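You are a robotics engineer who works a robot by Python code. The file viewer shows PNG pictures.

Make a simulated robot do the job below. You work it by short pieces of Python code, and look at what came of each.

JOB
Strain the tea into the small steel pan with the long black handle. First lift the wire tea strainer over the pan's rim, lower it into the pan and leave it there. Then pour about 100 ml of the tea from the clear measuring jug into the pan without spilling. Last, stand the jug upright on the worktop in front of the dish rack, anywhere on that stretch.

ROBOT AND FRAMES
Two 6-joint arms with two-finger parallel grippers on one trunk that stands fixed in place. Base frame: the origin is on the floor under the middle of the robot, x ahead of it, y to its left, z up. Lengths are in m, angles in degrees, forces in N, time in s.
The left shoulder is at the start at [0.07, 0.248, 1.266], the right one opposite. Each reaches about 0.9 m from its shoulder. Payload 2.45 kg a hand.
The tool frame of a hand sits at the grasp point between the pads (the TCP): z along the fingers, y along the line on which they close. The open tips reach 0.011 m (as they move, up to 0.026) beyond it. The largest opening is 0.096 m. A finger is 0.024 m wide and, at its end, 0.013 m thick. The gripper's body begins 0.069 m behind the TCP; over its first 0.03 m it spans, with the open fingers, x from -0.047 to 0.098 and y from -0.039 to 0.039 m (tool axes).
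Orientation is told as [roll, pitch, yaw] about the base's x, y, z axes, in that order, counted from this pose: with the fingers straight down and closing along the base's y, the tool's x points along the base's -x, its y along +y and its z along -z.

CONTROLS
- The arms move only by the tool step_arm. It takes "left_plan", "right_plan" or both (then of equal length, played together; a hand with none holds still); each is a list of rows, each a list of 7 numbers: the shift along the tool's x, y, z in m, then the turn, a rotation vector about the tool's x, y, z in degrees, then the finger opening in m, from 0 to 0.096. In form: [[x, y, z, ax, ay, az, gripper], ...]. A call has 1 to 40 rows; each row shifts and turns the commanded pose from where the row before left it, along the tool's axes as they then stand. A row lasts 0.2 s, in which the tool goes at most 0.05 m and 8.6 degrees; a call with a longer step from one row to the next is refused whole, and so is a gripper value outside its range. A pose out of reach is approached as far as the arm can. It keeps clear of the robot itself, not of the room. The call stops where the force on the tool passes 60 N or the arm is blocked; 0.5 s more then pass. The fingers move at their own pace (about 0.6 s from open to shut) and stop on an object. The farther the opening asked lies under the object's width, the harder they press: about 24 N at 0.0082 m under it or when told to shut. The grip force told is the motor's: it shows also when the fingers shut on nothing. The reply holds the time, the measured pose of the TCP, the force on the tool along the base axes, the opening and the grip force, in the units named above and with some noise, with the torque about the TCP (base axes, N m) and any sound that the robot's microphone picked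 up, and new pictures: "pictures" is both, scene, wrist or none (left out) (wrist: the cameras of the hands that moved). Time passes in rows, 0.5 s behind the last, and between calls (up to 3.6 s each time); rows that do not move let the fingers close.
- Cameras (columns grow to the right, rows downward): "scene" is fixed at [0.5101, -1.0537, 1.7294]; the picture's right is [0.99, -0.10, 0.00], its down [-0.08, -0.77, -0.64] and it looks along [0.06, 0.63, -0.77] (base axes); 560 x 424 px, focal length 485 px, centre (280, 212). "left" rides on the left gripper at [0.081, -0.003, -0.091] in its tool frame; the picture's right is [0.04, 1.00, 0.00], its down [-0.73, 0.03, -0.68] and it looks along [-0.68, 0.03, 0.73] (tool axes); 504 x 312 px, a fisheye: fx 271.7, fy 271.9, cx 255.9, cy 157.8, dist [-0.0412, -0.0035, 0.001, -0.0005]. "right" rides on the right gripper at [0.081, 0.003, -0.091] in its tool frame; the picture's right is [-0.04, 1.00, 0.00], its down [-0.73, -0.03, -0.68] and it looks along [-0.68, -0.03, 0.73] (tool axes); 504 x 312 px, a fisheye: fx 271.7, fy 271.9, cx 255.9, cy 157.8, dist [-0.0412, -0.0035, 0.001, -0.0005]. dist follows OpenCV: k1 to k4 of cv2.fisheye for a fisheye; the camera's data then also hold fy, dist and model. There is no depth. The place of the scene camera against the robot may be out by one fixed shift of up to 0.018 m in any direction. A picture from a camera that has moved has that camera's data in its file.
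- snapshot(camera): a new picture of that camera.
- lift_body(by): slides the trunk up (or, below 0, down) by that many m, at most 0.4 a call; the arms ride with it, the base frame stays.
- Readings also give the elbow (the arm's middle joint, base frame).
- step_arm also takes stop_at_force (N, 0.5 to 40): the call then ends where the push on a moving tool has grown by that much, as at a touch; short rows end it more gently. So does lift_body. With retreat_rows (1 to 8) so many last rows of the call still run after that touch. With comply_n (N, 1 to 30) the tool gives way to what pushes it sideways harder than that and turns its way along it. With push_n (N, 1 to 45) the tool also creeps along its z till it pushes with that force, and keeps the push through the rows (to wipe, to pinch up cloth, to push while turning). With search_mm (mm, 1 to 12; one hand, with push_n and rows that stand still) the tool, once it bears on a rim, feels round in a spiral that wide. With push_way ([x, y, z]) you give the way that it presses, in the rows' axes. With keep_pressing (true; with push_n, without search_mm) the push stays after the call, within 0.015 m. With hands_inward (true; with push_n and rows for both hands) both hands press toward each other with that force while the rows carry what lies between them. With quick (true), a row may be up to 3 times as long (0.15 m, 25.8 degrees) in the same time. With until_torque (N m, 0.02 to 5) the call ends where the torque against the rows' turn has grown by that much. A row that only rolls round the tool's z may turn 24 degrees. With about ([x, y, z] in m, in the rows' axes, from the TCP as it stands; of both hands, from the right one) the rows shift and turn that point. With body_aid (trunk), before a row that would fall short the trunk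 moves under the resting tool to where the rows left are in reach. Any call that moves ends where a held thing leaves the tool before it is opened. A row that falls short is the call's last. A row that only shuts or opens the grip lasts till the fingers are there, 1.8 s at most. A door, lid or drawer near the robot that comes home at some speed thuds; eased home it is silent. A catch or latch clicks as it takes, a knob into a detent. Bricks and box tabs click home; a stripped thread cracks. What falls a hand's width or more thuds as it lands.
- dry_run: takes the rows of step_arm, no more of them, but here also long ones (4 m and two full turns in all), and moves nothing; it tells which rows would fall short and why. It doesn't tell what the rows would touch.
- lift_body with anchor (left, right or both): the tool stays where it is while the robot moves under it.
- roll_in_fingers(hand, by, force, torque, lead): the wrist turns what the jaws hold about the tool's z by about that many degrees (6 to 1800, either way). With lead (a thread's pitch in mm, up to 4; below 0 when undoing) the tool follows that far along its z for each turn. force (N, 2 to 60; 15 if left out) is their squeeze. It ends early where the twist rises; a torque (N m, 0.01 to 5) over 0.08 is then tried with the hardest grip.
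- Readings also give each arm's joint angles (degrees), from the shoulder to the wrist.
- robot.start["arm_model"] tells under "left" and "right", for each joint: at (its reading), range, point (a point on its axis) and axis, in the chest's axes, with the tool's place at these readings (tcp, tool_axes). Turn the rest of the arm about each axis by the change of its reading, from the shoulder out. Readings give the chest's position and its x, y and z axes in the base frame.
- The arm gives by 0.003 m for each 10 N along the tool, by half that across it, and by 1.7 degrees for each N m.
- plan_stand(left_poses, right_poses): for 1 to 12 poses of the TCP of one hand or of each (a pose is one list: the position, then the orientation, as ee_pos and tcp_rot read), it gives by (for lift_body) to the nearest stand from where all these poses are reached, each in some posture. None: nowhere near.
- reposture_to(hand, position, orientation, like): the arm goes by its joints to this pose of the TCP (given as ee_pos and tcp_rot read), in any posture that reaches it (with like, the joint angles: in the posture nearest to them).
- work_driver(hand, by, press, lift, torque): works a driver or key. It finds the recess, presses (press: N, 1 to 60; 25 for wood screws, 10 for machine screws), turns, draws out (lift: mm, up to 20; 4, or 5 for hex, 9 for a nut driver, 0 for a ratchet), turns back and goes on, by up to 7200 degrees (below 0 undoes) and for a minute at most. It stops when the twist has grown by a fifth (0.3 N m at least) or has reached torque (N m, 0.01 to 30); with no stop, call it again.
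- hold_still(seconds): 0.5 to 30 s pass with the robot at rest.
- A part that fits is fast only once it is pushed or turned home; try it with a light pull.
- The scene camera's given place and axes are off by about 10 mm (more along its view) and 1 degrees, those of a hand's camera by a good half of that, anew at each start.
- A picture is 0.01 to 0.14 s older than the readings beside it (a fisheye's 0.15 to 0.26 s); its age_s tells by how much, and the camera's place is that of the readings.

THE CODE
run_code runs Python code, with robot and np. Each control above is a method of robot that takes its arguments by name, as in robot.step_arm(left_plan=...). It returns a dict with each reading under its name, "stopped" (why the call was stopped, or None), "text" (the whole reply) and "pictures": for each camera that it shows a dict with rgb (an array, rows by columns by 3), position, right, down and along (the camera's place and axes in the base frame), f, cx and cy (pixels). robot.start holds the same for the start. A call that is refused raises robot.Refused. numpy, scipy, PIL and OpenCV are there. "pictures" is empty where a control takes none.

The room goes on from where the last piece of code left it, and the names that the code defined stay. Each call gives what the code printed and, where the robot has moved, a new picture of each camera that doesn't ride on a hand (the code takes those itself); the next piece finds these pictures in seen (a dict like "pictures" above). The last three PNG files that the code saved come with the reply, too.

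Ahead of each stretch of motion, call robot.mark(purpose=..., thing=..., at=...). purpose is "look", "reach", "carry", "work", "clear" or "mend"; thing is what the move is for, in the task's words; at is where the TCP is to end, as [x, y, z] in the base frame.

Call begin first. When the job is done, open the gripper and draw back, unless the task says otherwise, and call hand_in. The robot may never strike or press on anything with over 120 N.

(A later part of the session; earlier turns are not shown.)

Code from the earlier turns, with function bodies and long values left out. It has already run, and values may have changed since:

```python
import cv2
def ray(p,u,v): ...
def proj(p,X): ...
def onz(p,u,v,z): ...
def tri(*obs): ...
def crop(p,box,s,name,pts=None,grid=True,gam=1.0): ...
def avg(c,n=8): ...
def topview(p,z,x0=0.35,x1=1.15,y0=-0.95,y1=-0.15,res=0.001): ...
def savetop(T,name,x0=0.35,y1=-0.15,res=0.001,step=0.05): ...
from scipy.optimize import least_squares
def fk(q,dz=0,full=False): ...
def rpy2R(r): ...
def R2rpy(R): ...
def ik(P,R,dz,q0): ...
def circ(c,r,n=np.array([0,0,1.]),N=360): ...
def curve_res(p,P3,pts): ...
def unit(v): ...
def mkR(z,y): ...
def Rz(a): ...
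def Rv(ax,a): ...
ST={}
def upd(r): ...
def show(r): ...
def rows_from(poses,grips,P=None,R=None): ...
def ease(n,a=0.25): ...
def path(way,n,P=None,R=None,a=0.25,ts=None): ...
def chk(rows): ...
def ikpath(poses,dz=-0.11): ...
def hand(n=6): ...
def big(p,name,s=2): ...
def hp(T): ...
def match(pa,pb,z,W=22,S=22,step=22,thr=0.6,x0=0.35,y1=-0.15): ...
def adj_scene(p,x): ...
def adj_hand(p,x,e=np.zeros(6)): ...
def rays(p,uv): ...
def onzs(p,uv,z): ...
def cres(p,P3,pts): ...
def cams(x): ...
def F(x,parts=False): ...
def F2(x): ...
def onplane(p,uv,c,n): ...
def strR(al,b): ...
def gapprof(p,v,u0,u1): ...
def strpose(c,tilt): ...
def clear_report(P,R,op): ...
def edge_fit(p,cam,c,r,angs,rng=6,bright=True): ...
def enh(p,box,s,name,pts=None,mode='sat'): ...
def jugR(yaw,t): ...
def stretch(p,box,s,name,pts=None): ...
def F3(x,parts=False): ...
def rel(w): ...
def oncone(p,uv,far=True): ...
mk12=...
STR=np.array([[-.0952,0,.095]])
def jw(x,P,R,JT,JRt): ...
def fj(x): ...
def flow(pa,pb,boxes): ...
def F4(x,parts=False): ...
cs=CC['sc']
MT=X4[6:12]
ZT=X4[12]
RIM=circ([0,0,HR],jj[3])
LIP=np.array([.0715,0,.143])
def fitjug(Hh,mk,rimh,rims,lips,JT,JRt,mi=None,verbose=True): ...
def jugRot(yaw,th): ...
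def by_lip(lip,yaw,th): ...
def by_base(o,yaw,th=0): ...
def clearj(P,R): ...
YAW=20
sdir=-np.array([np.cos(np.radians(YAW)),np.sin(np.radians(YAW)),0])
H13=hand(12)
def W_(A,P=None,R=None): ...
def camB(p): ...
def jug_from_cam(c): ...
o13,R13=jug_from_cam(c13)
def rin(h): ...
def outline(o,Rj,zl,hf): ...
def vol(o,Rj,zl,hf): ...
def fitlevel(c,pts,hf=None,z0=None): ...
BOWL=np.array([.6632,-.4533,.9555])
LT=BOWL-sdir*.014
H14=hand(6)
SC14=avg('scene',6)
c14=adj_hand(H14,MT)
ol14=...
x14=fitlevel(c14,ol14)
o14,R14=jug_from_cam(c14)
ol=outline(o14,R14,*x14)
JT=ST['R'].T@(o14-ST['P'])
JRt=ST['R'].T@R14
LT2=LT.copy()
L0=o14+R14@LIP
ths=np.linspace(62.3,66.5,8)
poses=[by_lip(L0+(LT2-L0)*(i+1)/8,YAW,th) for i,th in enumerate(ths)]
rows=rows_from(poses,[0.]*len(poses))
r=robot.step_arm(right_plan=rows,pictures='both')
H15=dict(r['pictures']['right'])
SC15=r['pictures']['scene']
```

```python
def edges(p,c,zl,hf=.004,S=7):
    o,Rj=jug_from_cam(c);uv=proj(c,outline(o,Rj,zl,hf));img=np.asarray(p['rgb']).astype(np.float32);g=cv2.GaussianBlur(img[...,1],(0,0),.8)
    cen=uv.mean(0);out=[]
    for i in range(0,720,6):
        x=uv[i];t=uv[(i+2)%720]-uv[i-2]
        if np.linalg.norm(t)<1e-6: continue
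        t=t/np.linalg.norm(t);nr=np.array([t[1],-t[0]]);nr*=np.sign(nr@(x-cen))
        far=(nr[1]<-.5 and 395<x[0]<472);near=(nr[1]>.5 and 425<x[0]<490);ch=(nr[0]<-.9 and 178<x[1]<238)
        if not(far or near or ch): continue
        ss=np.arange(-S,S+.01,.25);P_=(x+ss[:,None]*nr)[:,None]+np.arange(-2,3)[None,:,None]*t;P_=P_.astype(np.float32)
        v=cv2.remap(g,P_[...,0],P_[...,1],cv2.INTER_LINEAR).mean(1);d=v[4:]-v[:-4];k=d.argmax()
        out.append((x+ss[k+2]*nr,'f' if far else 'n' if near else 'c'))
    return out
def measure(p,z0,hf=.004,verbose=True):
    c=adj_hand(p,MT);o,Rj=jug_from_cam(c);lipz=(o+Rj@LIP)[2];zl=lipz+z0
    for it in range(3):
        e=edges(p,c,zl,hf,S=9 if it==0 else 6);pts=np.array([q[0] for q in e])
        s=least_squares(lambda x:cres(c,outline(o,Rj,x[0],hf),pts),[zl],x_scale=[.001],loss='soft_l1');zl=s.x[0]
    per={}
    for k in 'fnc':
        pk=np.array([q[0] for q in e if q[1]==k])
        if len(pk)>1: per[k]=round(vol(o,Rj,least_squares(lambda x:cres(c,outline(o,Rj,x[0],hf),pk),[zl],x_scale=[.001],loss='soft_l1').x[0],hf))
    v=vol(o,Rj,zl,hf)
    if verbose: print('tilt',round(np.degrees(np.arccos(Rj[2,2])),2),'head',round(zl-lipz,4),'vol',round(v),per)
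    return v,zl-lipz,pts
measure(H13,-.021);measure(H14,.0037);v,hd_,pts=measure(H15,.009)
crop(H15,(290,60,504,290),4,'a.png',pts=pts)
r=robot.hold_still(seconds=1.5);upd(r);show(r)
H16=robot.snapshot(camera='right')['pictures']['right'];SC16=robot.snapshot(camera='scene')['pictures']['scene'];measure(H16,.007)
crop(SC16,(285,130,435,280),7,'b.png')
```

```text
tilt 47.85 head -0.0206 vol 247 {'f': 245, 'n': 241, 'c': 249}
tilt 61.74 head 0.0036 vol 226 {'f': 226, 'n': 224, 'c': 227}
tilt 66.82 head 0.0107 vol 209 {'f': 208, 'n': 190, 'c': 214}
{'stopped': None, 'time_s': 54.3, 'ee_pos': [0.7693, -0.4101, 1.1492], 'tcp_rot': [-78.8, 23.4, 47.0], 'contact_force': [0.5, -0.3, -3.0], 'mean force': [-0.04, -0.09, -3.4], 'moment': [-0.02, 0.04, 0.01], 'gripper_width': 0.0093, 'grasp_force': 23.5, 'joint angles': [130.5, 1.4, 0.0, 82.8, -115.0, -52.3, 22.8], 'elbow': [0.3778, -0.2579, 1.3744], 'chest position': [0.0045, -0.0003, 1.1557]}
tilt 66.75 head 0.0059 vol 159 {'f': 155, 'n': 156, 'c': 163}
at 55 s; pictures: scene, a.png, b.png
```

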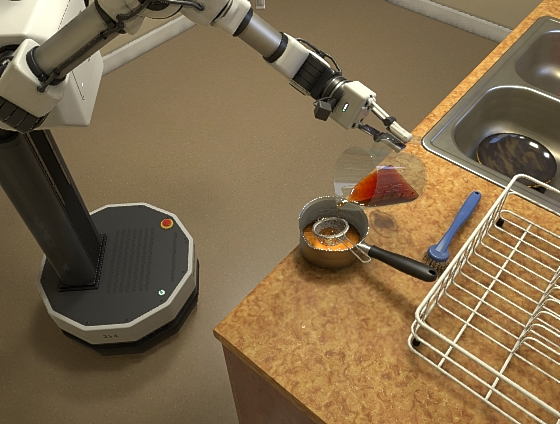

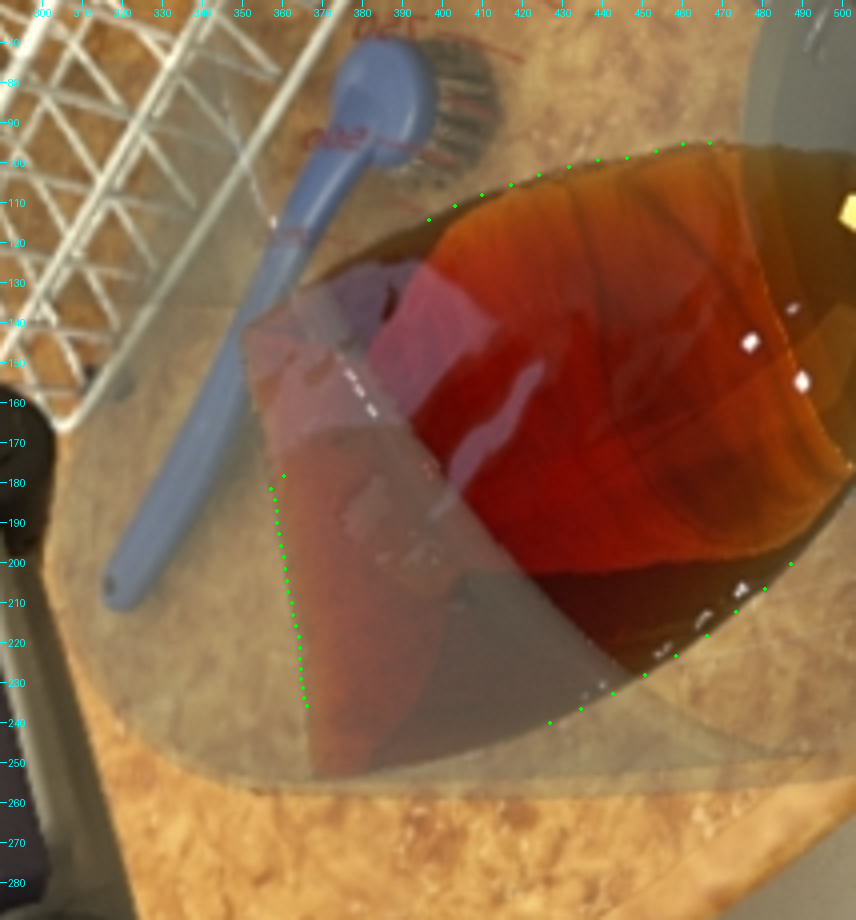

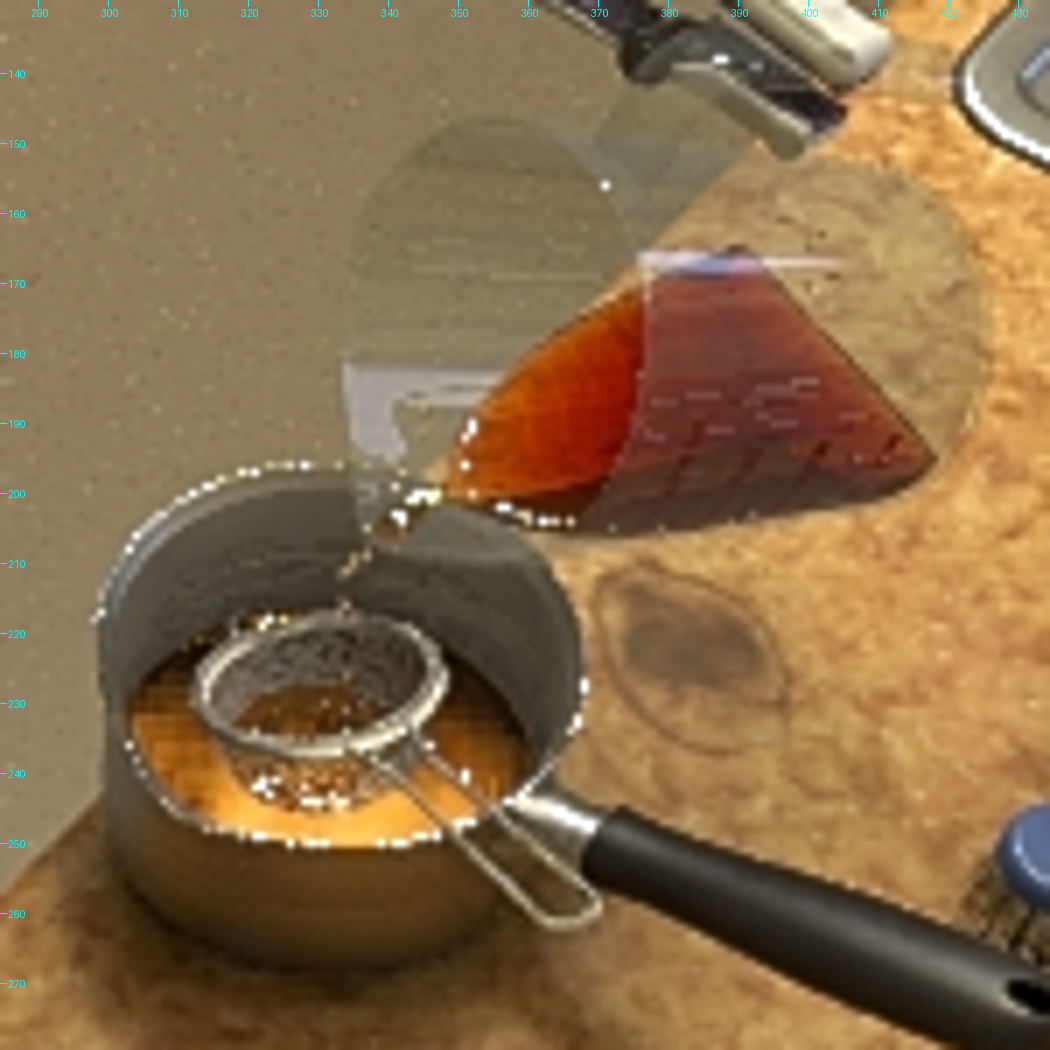

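```python
for th in (61.74,66.75,68,69,69.5,70):
    Rj=jugRot(YAW,th);o=LT-Rj@LIP;print(th,round(vol(o,Rj,(o+Rj@[.0567,0,.1235])[2],.004)),end=' | ')
c16=adj_hand(H16,MT);o16,R16=jug_from_cam(c16);print(o16+R16@LIP)
ax=np.cross([0,0,1.],sdir)
def about_lip(P,R,deg,shift=np.zeros(3)):
    L=P+R@(JT+JRt@LIP);M=Rv(ax,deg);return L+shift+M@(P-L),M@R
P,R=ST['P'].copy(),ST['R'].copy()
poses=[about_lip(P,R,2.4*k) for k in (.25,.5,.75,1)]
rows=rows_from(poses,[0.]*4)+[[0,0,0,0,0,0,0.]]*3
r=robot.step_arm(right_plan=rows,pictures='both');upd(r);show(r)
measure(r['pictures']['right'],.009);crop(r['pictures']['scene'],(285,130,435,280),6,'a.png')
r=robot.hold_still(seconds=2.0);upd(r);show(r)
H17=robot.snapshot(camera='right')['pictures']['right'];SC17=robot.snapshot(camera='scene')['pictures']['scene'];measure(H17,.007)
crop(SC17,(285,130,435,280),6,'b.png')
```

```text
61.74 229 | 66.75 159 | 68 143 | 69 131 | 69.5 125 | 70 119 | [ 0.6751 -0.4468  1.0123]
{'stopped': None, 'time_s': 59.8, 'ee_pos': [0.7642, -0.4106, 1.1533], 'tcp_rot': [-80.3, 21.6, 46.5], 'contact_force': [-0.1, -0.4, -3.8], 'mean force': [0.15, -0.17, -3.32], 'moment': [-0.01, 0.0, -0.01], 'gripper_width': 0.0093, 'grasp_force': 24.6, 'joint angles': [131.3, 1.7, 0.0, 84.6, -117.3, -53.4, 26.7], 'elbow': [0.3728, -0.2568, 1.3806], "right joints allow a turn about the tool's z of": [140.0, -190.0], 'chest position': [0.0044, -0.0003, 1.1557]}
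  > right joints allow a turn about the tool's z of: [140.0, -190.0]
tilt 69.0 head 0.0086 vol 148 {'f': 143, 'n': 144, 'c': 152}
{'stopped': None, 'time_s': 62.6, 'ee_pos': [0.7642, -0.4106, 1.1532], 'tcp_rot': [-80.1, 21.7, 46.4], 'contact_force': [0.0, -0.2, -3.0], 'mean force': [0.13, 0.12, -2.97], 'moment': [0.01, 0.04, -0.02], 'gripper_width': 0.0093, 'grasp_force': 24.5, 'joint angles': [131.3, 1.7, 0.0, 84.6, -117.3, -53.4, 26.7], 'elbow': [0.3728, -0.2568, 1.3806], 'chest position': [0.0044, -0.0003, 1.1557]}
tilt 69.0 head 0.0064 vol 127 {'f': 127, 'n': 120, 'c': 129}
at 63 s; pictures: scene, a.png, b.png
```

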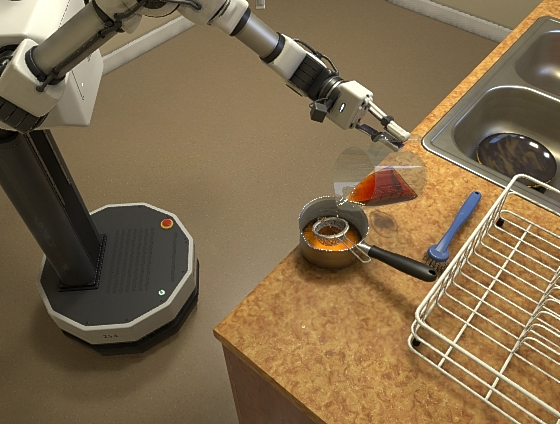

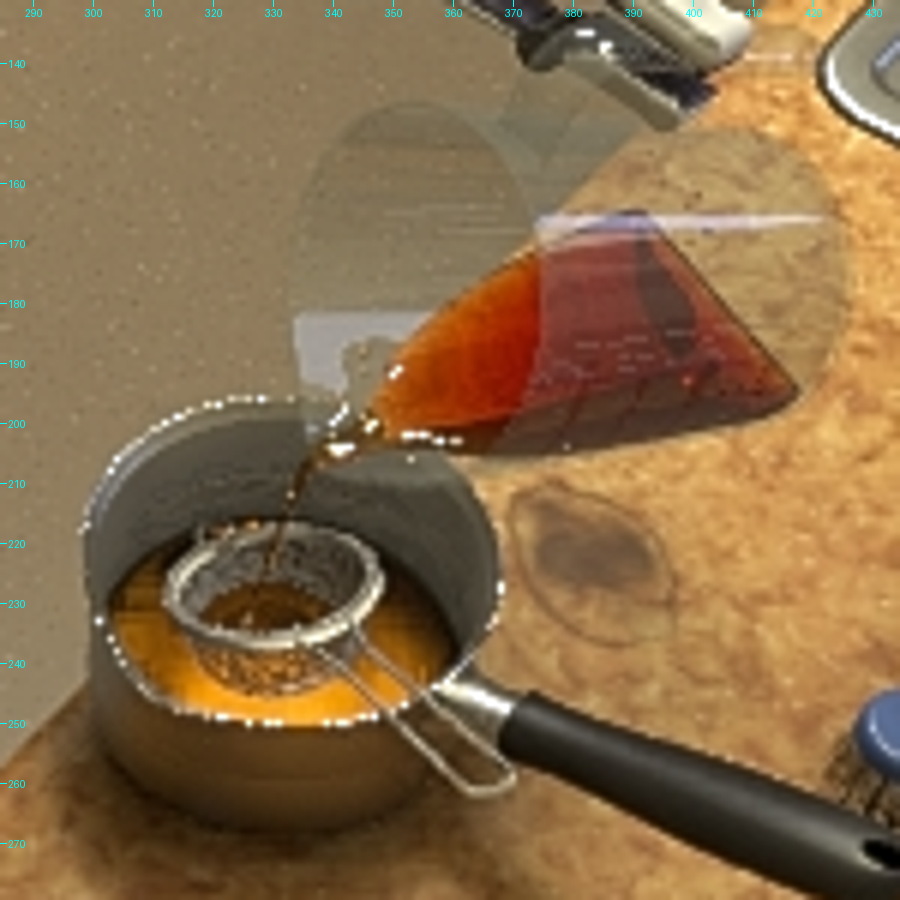

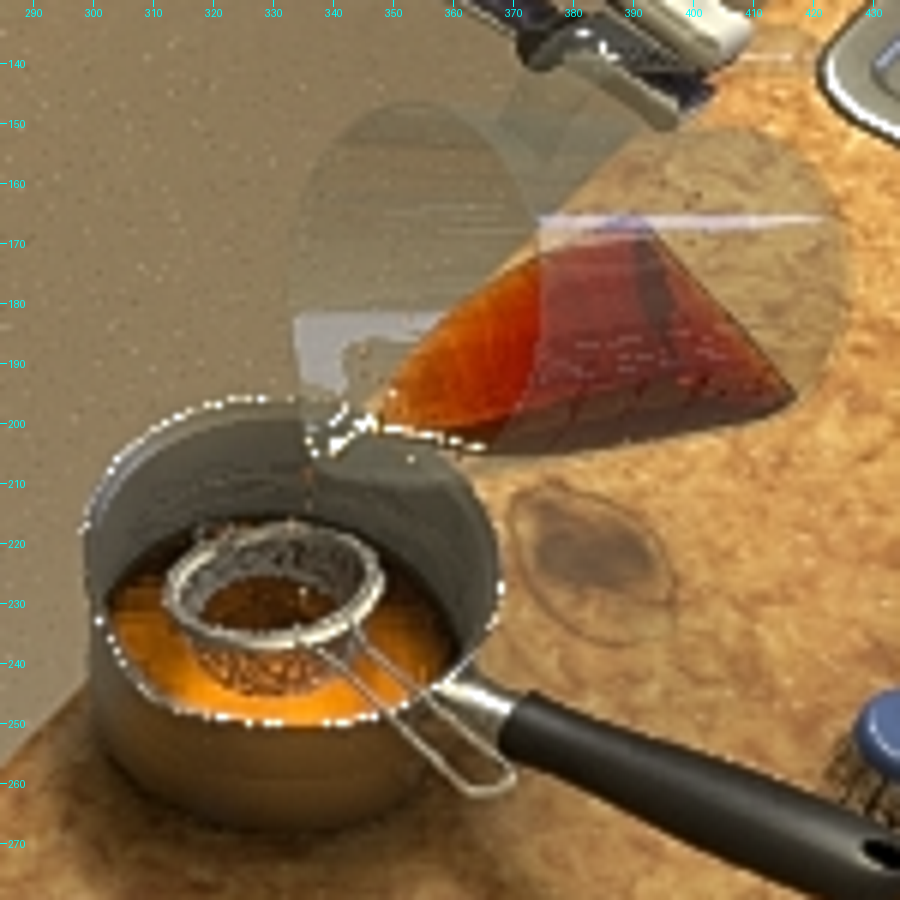

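```python
P,R=ST['P'].copy(),ST['R'].copy()
ks=ease(9,.3);poses=[about_lip(P,R,-21*k,np.array([0,0,.03*k**1.3])) for k in ks]
print([clearj(*p)[0]['rim'] for p in poses]);rows=rows_from(poses,[0.]*9);chk(rows)
robot.mark(purpose='work',thing='pour the tea from the clear measuring jug into the pan',at=[float(x) for x in poses[-1][0]])
r=robot.step_arm(right_plan=rows);upd(r);show(r)
r=robot.hold_still(seconds=2.0);upd(r);show(r)
H18=hand(6);SC18=avg('scene',8);v,hd_,pts=measure(H18,-.036)
crop(H18,(290,20,504,290),4,'a.png',pts=pts);crop(SC18,(285,130,435,280),6,'b.png')
savetop(topview(dict(cs,rgb=SC18['rgb']),ZT),'c.png')
```

```text
[0.025, 0.024, 0.024, 0.024, 0.025, 0.026, 0.026, 0.026, 0.026]
rows 9 max step 0.0074 3.05
{'stopped': None, 'time_s': 65.3, 'ee_pos': [0.8063, -0.3966, 1.1398], 'tcp_rot': [-68.1, 39.6, 52.3], 'contact_force': [-0.1, -0.2, -2.4], 'moment': [0.06, -0.06, -0.01], 'gripper_width': 0.0093, 'grasp_force': 24.1, 'joint angles': [124.2, -0.9, 0.0, 66.2, -94.7, -49.6, -13.3], 'elbow': [0.3972, -0.2419, 1.34], "right joints allow a turn about the tool's z of": [180.0, -150.0], 'chest position': [0.0046, -0.0001, 1.1557]}
  > right joints allow a turn about the tool's z of: [180.0, -150.0]
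{'stopped': None, 'time_s': 67.3, 'ee_pos': [0.8062, -0.3971, 1.14], 'tcp_rot': [-68.2, 39.6, 52.5], 'contact_force': [-0.6, -0.2, -3.1], 'mean force': [0.02, 0.05, -2.81], 'moment': [0.03, -0.09, 0.02], 'gripper_width': 0.0093, 'grasp_force': 24.0, 'joint angles': [124.2, -0.9, 0.0, 66.2, -94.7, -49.6, -13.2], 'elbow': [0.3972, -0.2419, 1.34], 'chest position': [0.0046, -0.0001, 1.1557]}
tilt 48.37 head -0.0312 vol 143 {'f': 134, 'n': 120, 'c': 144}
at 67 s; pictures: scene, a.png, b.png, c.png
```

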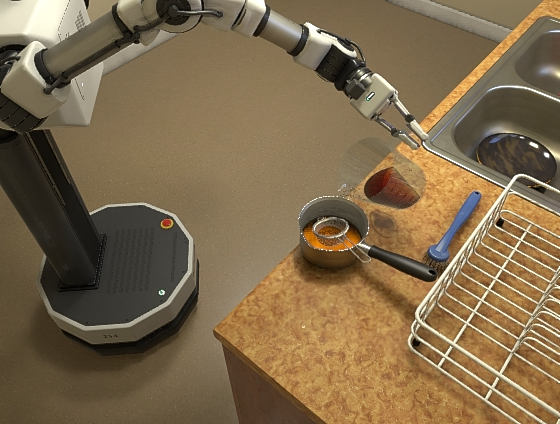

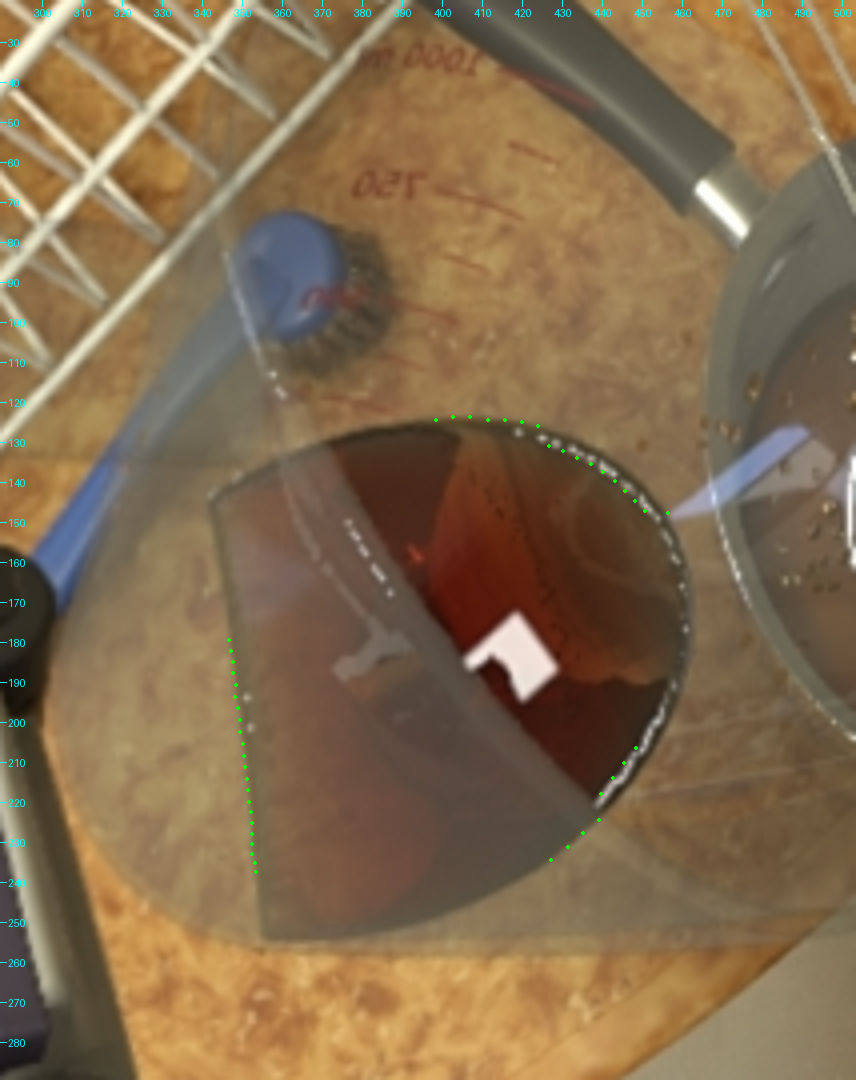

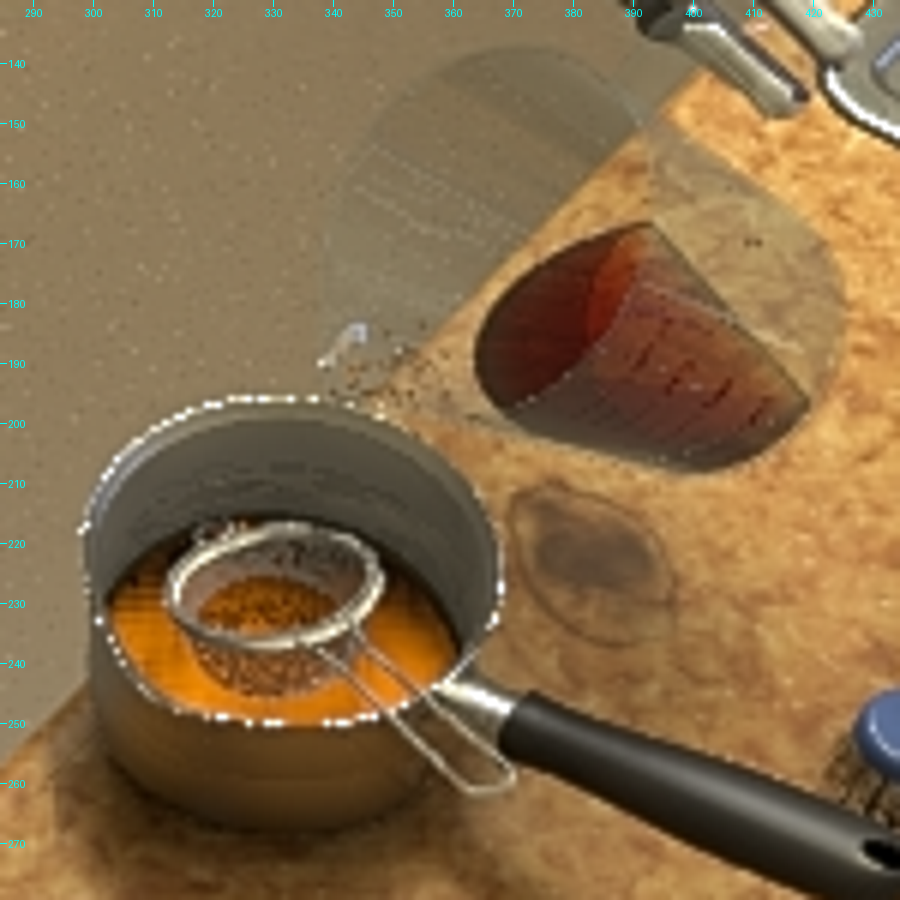

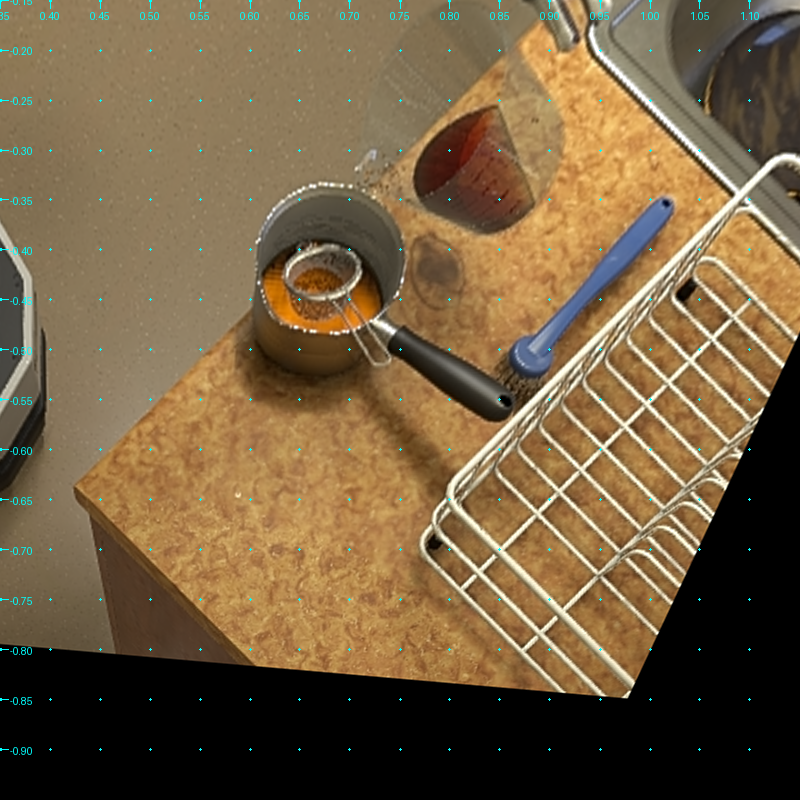

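```python
c18=adj_hand(H18,MT);o18,R18=jug_from_cam(c18);print(o18,R18[:,2])
JT=0.5*JT+0.5*(ST['R'].T@(o18-ST['P']));JRt=ST['R'].T@R18
SPOT=np.array([.822,-.388,ZT]);YF=58
for yf in (50,55,58,62): 
    P,R=by_base(SPOT,yf);print(yf,P.round(3),ik(P,R,-.11,[110,-2,0,50,-85,-35,-70]),R[:,2])
way=[by_base([.823,-.392,.972],38,24),by_base(SPOT+[0,0,.012],YF,0)]
poses=path(way,16,a=.35);rows=rows_from(poses,[0.]*16);chk(rows)
for (P,R),q in zip(poses,ikpath(poses)): print((P+R@(JT+JRt@LIP)).round(3),round(np.degrees(np.arccos((R@JRt)[2,2])),1),clearj(P,R),q.round(0))
print(robot.dry_run(right_plan=rows)['text'])
crop(H18,(370,20,450,120),10,'a.png',pts=mk12)
```

```text
[ 0.8215 -0.3929  0.9994] [-0.7008 -0.2599  0.6643]
50 [ 0.88  -0.313  1.016] (array([102.1392,  -5.2609,   0.    ,  36.9865, -79.8763, -41.0179, -82.1996]), np.float64(7.734807281862508e-14)) [ 0.692  -0.5944 -0.4096]
55 [ 0.873 -0.308  1.016] (array([106.8174,  -4.7896,   0.    ,  47.6593, -89.3849, -35.4077, -73.1163]), np.float64(9.228086049090082e-12)) [ 0.7412 -0.5318 -0.4096]
58 [ 0.869 -0.305  1.016] (array([108.9774,  -4.3992,   0.    ,  52.6649, -95.7034, -32.6196, -67.6594]), np.float64(2.42767920688677e-13)) [ 0.768  -0.4923 -0.4096]
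62 [ 0.863 -0.302  1.016] (array([ 111.4063,   -3.7466,    0.    ,   58.3669, -105.1095,  -29.5116,  -59.9026]), np.float64(4.046096387447111e-13)) [ 0.8005 -0.4375 -0.4096]
rows 16 max step 0.0166 5.36
[ 0.678 -0.449  1.043] 47.5 ({'rim': 0.028, 'strh': 0.079, 'panh': 0.07, 'brush': 0.103}, 0.966) [123.  -1.   0.  64. -94. -49. -16.   0.]
[ 0.681 -0.451  1.046] 45.9 ({'rim': 0.029, 'strh': 0.081, 'panh': 0.072, 'brush': 0.102}, 0.965) [122.  -1.   0.  63. -93. -48. -19.   0.]
[ 0.685 -0.453  1.05 ] 43.5 ({'rim': 0.031, 'strh': 0.084, 'panh': 0.073, 'brush': 0.1}, 0.964) [122.  -1.   0.  61. -92. -47. -23.   0.]
[ 0.692 -0.457  1.055] 40.3 ({'rim': 0.033, 'strh': 0.087, 'panh': 0.075, 'brush': 0.098}, 0.963) [121.  -1.   0.  59. -91. -46. -28.   0.]
[ 0.7   -0.461  1.06 ] 36.3 ({'rim': 0.035, 'strh': 0.091, 'panh': 0.078, 'brush': 0.095}, 0.961) [120.  -1.   0.  57. -89. -44. -35.   0.]
[ 0.709 -0.464  1.065] 32.0 ({'rim': 0.037, 'strh': 0.095, 'panh': 0.081, 'brush': 0.093}, 0.958) [118.  -1.   0.  55. -87. -42. -41.   0.]
[ 0.718 -0.467  1.07 ] 27.8 ({'rim': 0.038, 'strh': 0.098, 'panh': 0.084, 'brush': 0.091}, 0.956) [117.  -1.   0.  53. -86. -41. -47.   0.]
[ 0.726 -0.468  1.074] 23.7 ({'rim': 0.039, 'strh': 0.1, 'panh': 0.086, 'brush': 0.09}, 0.954) [116.  -2.   0.  52. -85. -39. -53.   0.]
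[ 0.735 -0.468  1.076] 19.6 ({'rim': 0.039, 'strh': 0.102, 'panh': 0.088, 'brush': 0.088}, 0.951) [115.  -2.   0.  52. -85. -38. -57.   0.]
[ 0.744 -0.467  1.077] 15.4 ({'rim': 0.04, 'strh': 0.103, 'panh': 0.091, 'brush': 0.087}, 0.946) [115.  -2.   0.  52. -86. -37. -61.   0.]
[ 0.755 -0.465  1.076] 11.3 ({'rim': 0.042, 'strh': 0.105, 'panh': 0.094, 'brush': 0.085}, 0.941) [113.  -3.   0.  52. -87. -35. -64.   0.]
[ 0.764 -0.461  1.074] 7.6 ({'rim': 0.044, 'strh': 0.107, 'panh': 0.098, 'brush': 0.085}, 0.936) [112.  -3.   0.  52. -89. -34. -66.   0.]
[ 0.772 -0.457  1.071] 4.6 ({'rim': 0.046, 'strh': 0.11, 'panh': 0.102, 'brush': 0.084}, 0.931) [112.  -4.   0.  52. -91. -34. -68.   0.]
[ 0.778 -0.453  1.069] 2.3 ({'rim': 0.049, 'strh': 0.112, 'panh': 0.106, 'brush': 0.084}, 0.927) [111.  -4.   0.  53. -92. -33. -69.   0.]
[ 0.782 -0.45   1.067] 0.8 ({'rim': 0.051, 'strh': 0.114, 'panh': 0.108, 'brush': 0.084}, 0.925) [110.  -4.   0.  53. -94. -33. -69.   0.]
[ 0.784 -0.449  1.066] 0.0 ({'rim': 0.052, 'strh': 0.115, 'panh': 0.109, 'brush': 0.084}, 0.923) [110.  -4.   0.  53. -94. -32. -69.   0.]
every row is in reach
at 67 s; pictures: scene, a.png
```

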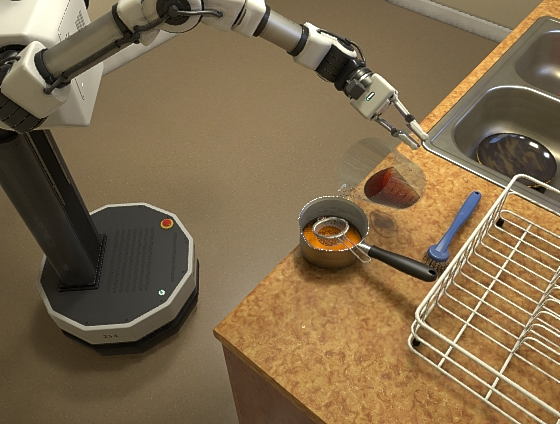

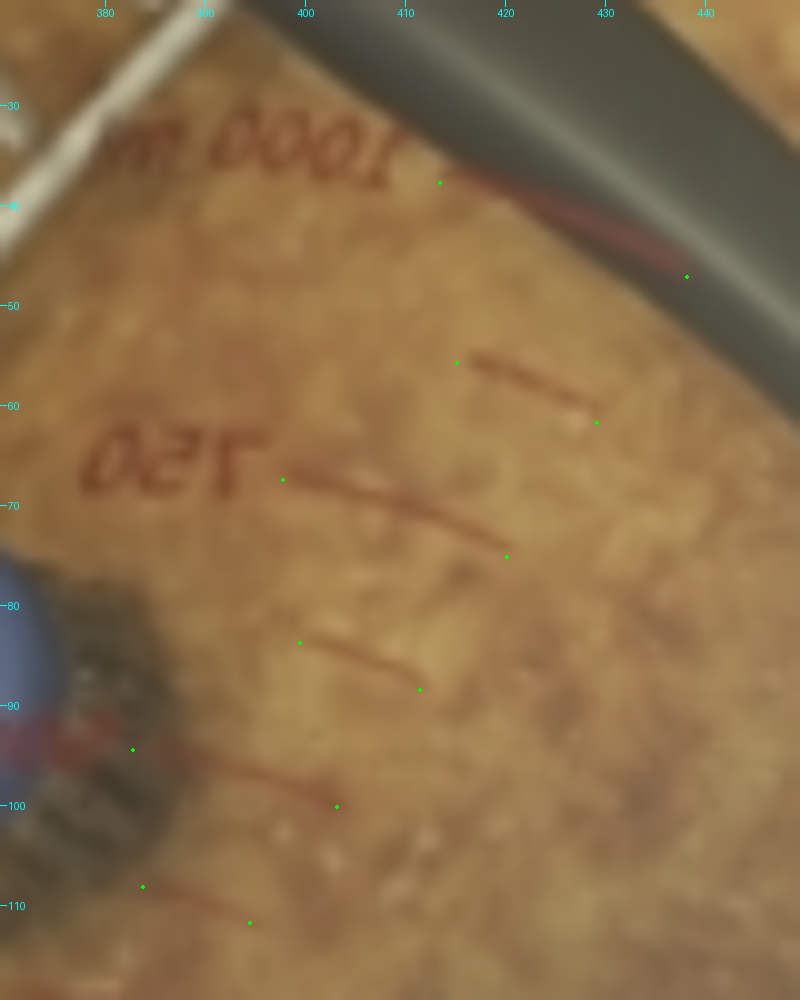

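```python
way=[by_base([.823,-.392,.976],38,24),by_base(SPOT+[0,0,.016],YF,0)]
poses=path(way,17,a=.35);rows=rows_from(poses,[0.]*17);chk(rows)
robot.mark(purpose='carry',thing='clear measuring jug',at=[float(x) for x in by_base(SPOT,YF)[0]])
r=robot.step_arm(right_plan=rows);upd(r);show(r)
H19=hand(8);SC19=avg('scene',8);c19=adj_hand(H19,MT);o19,R19=jug_from_cam(c19);print(o19,R19[:,2],W_([0,0,0]))
crop(H19,(200,0,504,312),3,'a.png',pts=np.r_[mk12,proj(c19,o19+RIM[::10]@R19.T)]);crop(SC19,(300,90,460,280),6,'b.png',pts=proj(cs,o19+np.r_[RIM[::20],[LIP],circ([0,0,.002],.0486,N=20)]@R19.T))
```

```text
rows 17 max step 0.0161 5.05
{'stopped': None, 'time_s': 71.4, 'ee_pos': [0.87, -0.3049, 1.0321], 'tcp_rot': [6.5, 65.4, 154.4], 'contact_force': [-0.5, 0.2, -3.2], 'moment': [0.26, -0.15, -0.01], 'gripper_width': 0.0093, 'grasp_force': 23.8, 'joint angles': [111.7, -4.6, 0.0, 54.7, -94.5, -32.6, -68.6], 'elbow': [0.4287, -0.2186, 1.2658], "right joints allow a turn about the tool's z of": [240.0, -100.0], 'chest position': [0.0049, 0.0, 1.1557]}
  > right joints allow a turn about the tool's z of: [240.0, -100.0]
[ 0.8227 -0.3854  0.9263] [ 0.005 -0.003  1.   ] [[ 0.8226 -0.3872  0.9274]]
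at 71 s; pictures: scene, a.png, b.png
```

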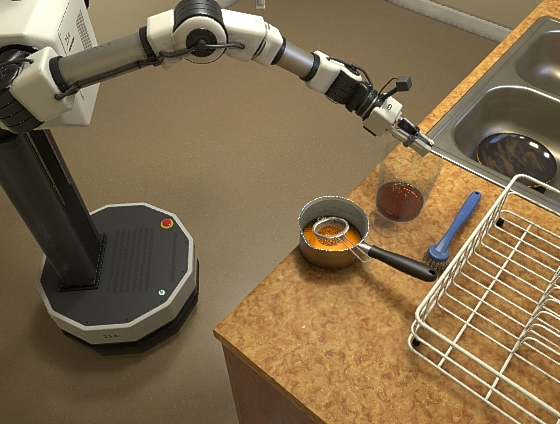

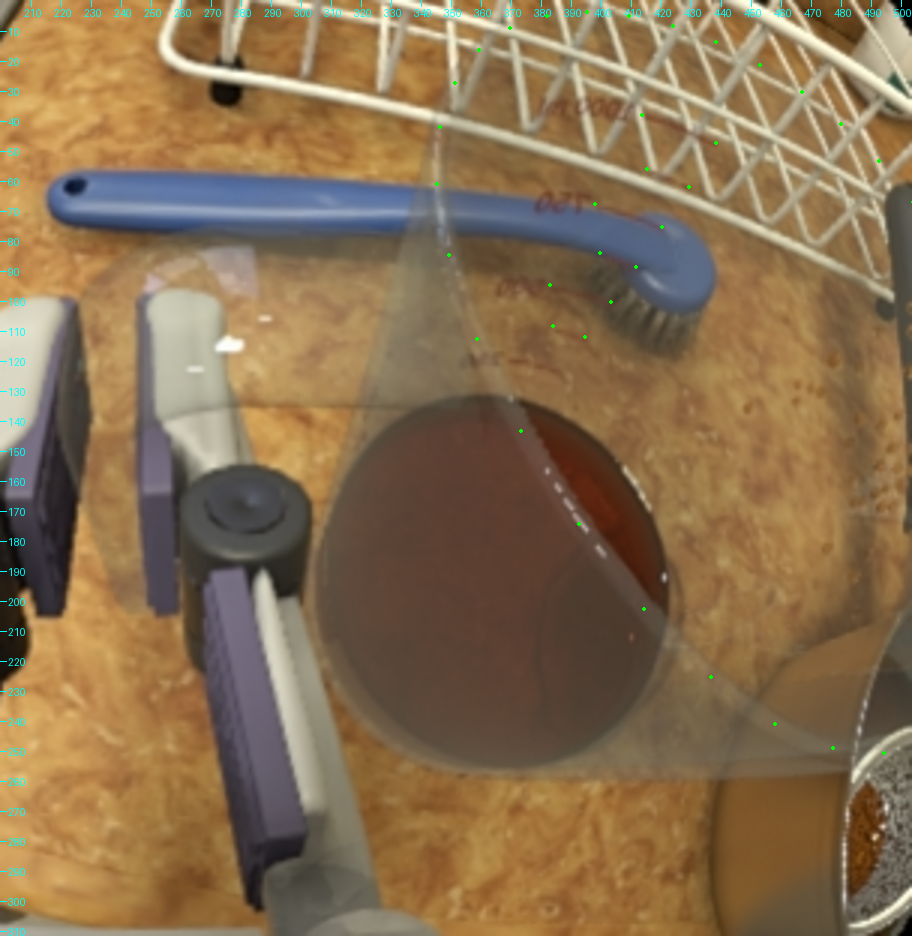

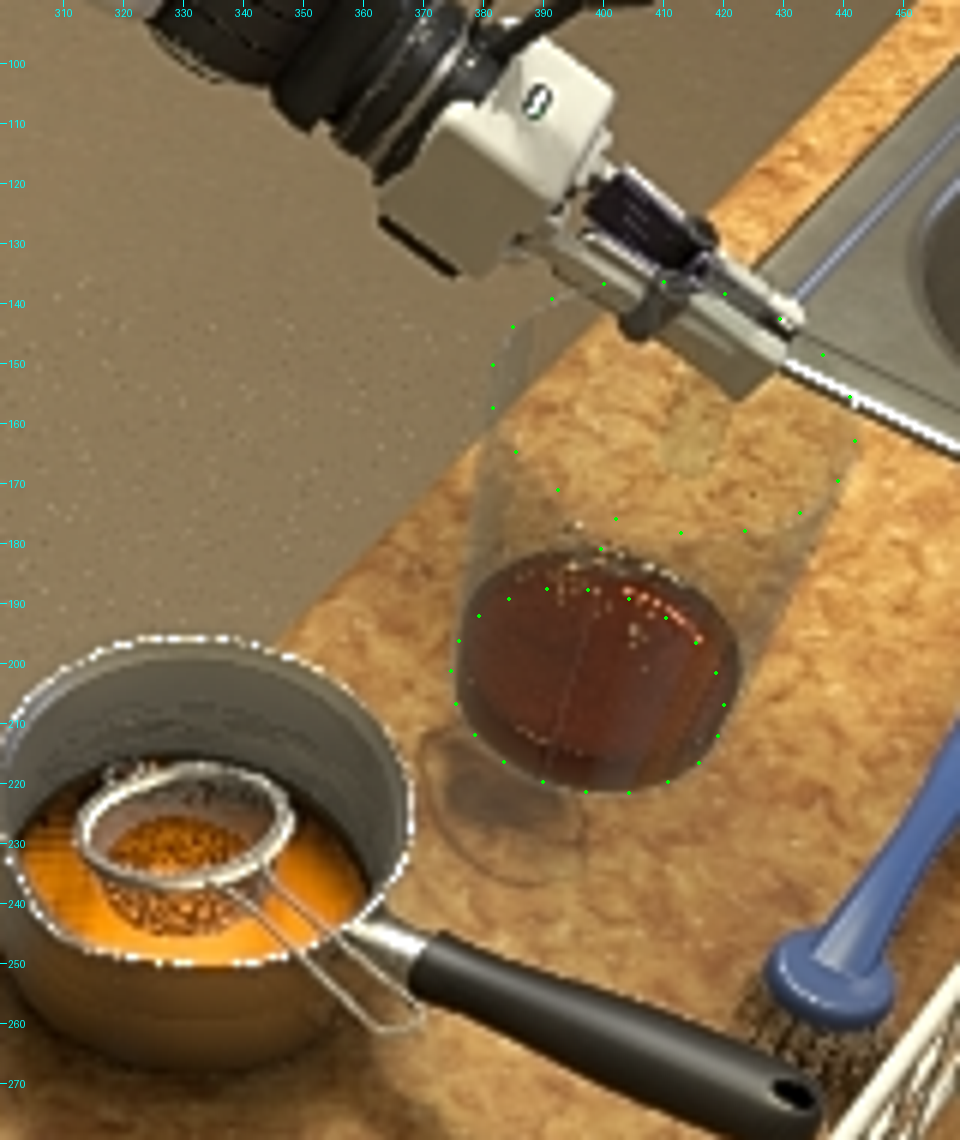

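```python
P,R=ST['P'].copy(),ST['R'].copy()
zs=[.004,.008,.011,.013,.015,.0165,.018,.0195,.021]
rows=rows_from([(P-[0,0,z],R) for z in zs],[0.]*len(zs))
r=robot.step_arm(right_plan=rows,stop_at_force=3.0);upd(r);show(r)
H20=hand(8);c20=adj_hand(H20,MT);o20,R20=jug_from_cam(c20);print(o20,R20[:,2],W_([0,0,0]))
crop(H20,(200,0,504,312),3,'a.png',pts=np.r_[mk12,proj(c20,o20+RIM[::10]@R20.T)])
```

```text
{'stopped': "stopped in row 8 (right hand): the force on the tool changed by as much as was asked; the commanded pose now lies on the row's line, as far along as the tool got", 'time_s': 73.5, 'ee_pos': [0.8714, -0.3054, 1.0179], 'tcp_rot': [6.9, 65.3, 154.6], 'contact_force': [0.2, -0.5, -2.4], 'moment': [0.19, -0.12, -0.04], 'gripper_width': 0.0093, 'grasp_force': 23.8, 'joint angles': [110.0, -4.5, 0.0, 54.0, -95.9, -32.9, -67.1], 'elbow': [0.4311, -0.2195, 1.2549], "right joints allow a turn about the tool's z of": [240.0, -100.0], 'chest position': [0.0046, 0.0002, 1.1557]}
  > right joints allow a turn about the tool's z of: [240.0, -100.0]
  > stopped in row 8 (right hand): the force on the tool changed by as much as was asked; the commanded pose now lies on the row's line, as far along as the tool got
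[ 0.823  -0.3875  0.9111] [0.0056 0.0007 1.    ] [[ 0.8234 -0.3878  0.9135]]
at 73 s; pictures: scene, a.png
```

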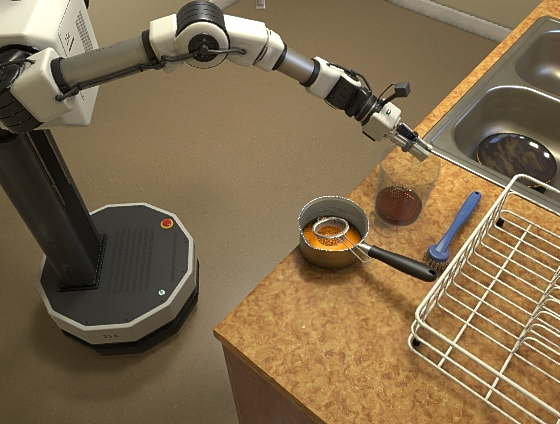

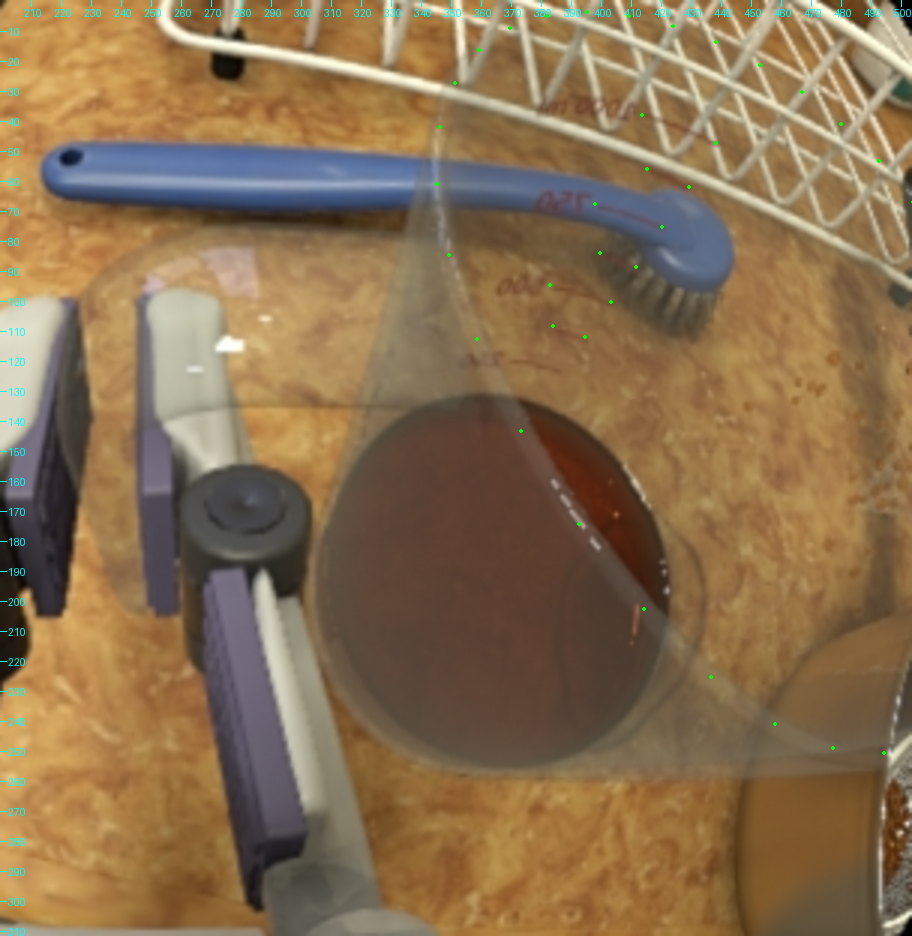

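```python
P,R=ST['P'].copy(),ST['R'].copy()
P1=P-[0,0,.0015];bk=-unit([R[0,2],R[1,2],0])
end=P1+bk*.14+[0,0,.085]
robot.mark(purpose='clear',thing='clear measuring jug',at=[float(x) for x in end])
rows=rows_from([(P1,R)]*5,[0,0,.027,.027,.027])
r=robot.step_arm(right_plan=rows);upd(r);show(r)
H21=hand(4);crop(H21,(150,0,504,312),3,'a.png',pts=mk12)
print(ST['R'].T@(o20+R20@STR[0]-ST['P']))
```

```text
{'stopped': None, 'time_s': 75.1, 'ee_pos': [0.8712, -0.3049, 1.0144], 'tcp_rot': [7.3, 65.7, 155.0], 'contact_force': [0.3, 0.2, -0.2], 'mean force': [0.04, -0.09, 0.12], 'moment': [0.01, -0.01, -0.01], 'gripper_width': 0.0267, 'grasp_force': 0.1, 'joint angles': [109.7, -4.5, 0.0, 54.0, -96.7, -33.0, -66.4], 'elbow': [0.4323, -0.2227, 1.2535], "right joints allow a turn about the tool's z of": [240.0, -100.0], 'chest position': [0.006, -0.0009, 1.1559]}
  > right joints allow a turn about the tool's z of: [240.0, -100.0]
[-0.0064 -0.0004  0.0067]
at 75 s; pictures: scene, a.png
```

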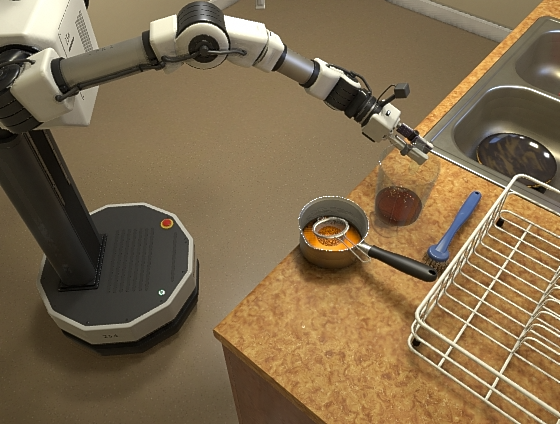

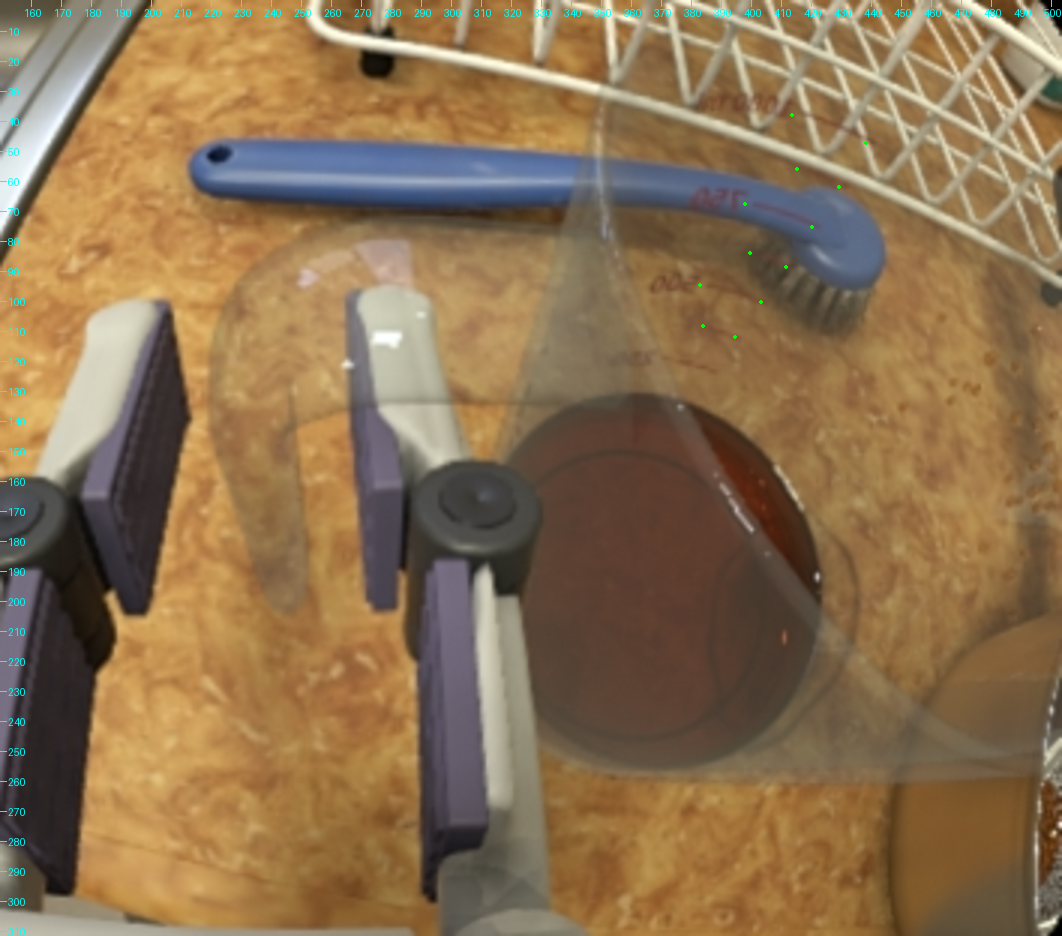

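```python
P,R=ST['P'].copy(),ST['R'].copy()
end=P+bk*.15+[0,0,.09]
poses=path([(P+bk*.045+[0,0,.013],R),(P+bk*.10+[0,0,.045],R),(end,R)],11,a=.35)
gr=[.027 if (P-p[0])@(-bk)<.095 else .096 for p in poses];rows=rows_from(poses,gr);chk(rows);print(gr)
print(ikpath(poses)[::2].round(0));d=robot.dry_run(right_plan=rows);print(d['text'])
if 'every row is in reach' in d['text']:
    robot.mark(purpose='clear',thing='clear measuring jug',at=[float(x) for x in end])
    r=robot.step_arm(right_plan=rows);upd(r);show(r)
    H22=hand(8);SC22=avg('scene',12)
    big(H22,'a.png');crop(SC22,(280,120,470,290),6,'b.png');savetop(topview(dict(cs,rgb=SC22['rgb']),ZT),'c.png')
```

```text
rows 11 max step 0.0226 0.0
[0.027, 0.027, 0.027, 0.027, 0.027, 0.027, 0.096, 0.096, 0.096, 0.096, 0.096]
[[ 109.   -5.    0.   53.  -96.  -33.  -67.    0.]
 [ 114.   -7.    0.   62. -100.  -34.  -60.    0.]
 [ 120.  -10.    0.   73. -103.  -36.  -52.    0.]
 [ 127.  -14.    0.   82. -102.  -36.  -48.    0.]
 [ 133.  -17.    0.   88. -100.  -35.  -48.    0.]
 [ 135.  -18.    0.   89.  -98.  -34.  -48.    0.]]
right hand would fall short: row 10, 11 (row 10: the arm would meet the robot's body; short by 0.008 m and 0.0 degrees; the last pose is in reach with the trunk moved by 0.1 m; with body_aid the robot looks for a place from which the rows are in reach)
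at 75 s; pictures: scene
```

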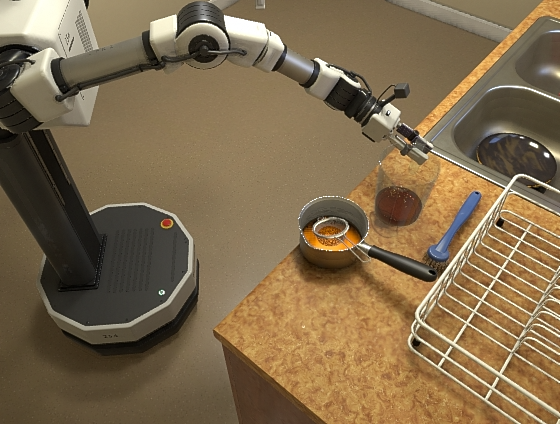

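```python
end=P+bk*.11+[-.055,0,.105]
poses=path([(P+bk*.045+[0,0,.013],R),(P+bk*.09+[-.008,0,.048],R),(end,R)],12,a=.35)
gr=[.027 if (P-p[0])@(-bk)<.10 else .096 for p in poses];rows=rows_from(poses,gr);chk(rows);print(gr)
print(ikpath(poses)[::2].round(0));d=robot.dry_run(right_plan=rows);print(d['text'])
if 'every row is in reach' in d['text']:
    robot.mark(purpose='clear',thing='clear measuring jug',at=[float(x) for x in end])
    r=robot.step_arm(right_plan=rows);upd(r);show(r)
    H22=hand(8);SC22=avg('scene',12)
    big(H22,'a.png');crop(SC22,(280,120,470,290),6,'b.png');savetop(topview(dict(cs,rgb=SC22['rgb']),ZT),'c.png')
```

```text
rows 12 max step 0.0232 0.0
[0.027, 0.027, 0.027, 0.027, 0.027, 0.027, 0.096, 0.096, 0.096, 0.096, 0.096, 0.096]
[[ 109.   -5.    0.   53.  -96.  -33.  -67.    0.]
 [ 113.   -7.    0.   62. -100.  -34.  -60.    0.]
 [ 120.  -10.    0.   73. -103.  -36.  -52.    0.]
 [ 127.  -13.    0.   82. -104.  -35.  -48.    0.]
 [ 134.  -15.    0.   90. -104.  -34.  -45.    0.]
 [ 138.  -16.    0.   95. -103.  -33.  -44.    0.]]
right hand would fall short: row 11, 12 (row 11: the arm would meet the robot's body; short by 0.004 m and 0.0 degrees; the last pose is in reach with the trunk moved by 0.05 m; with body_aid the robot looks for a place from which the rows are in reach)
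at 75 s; pictures: scene
```

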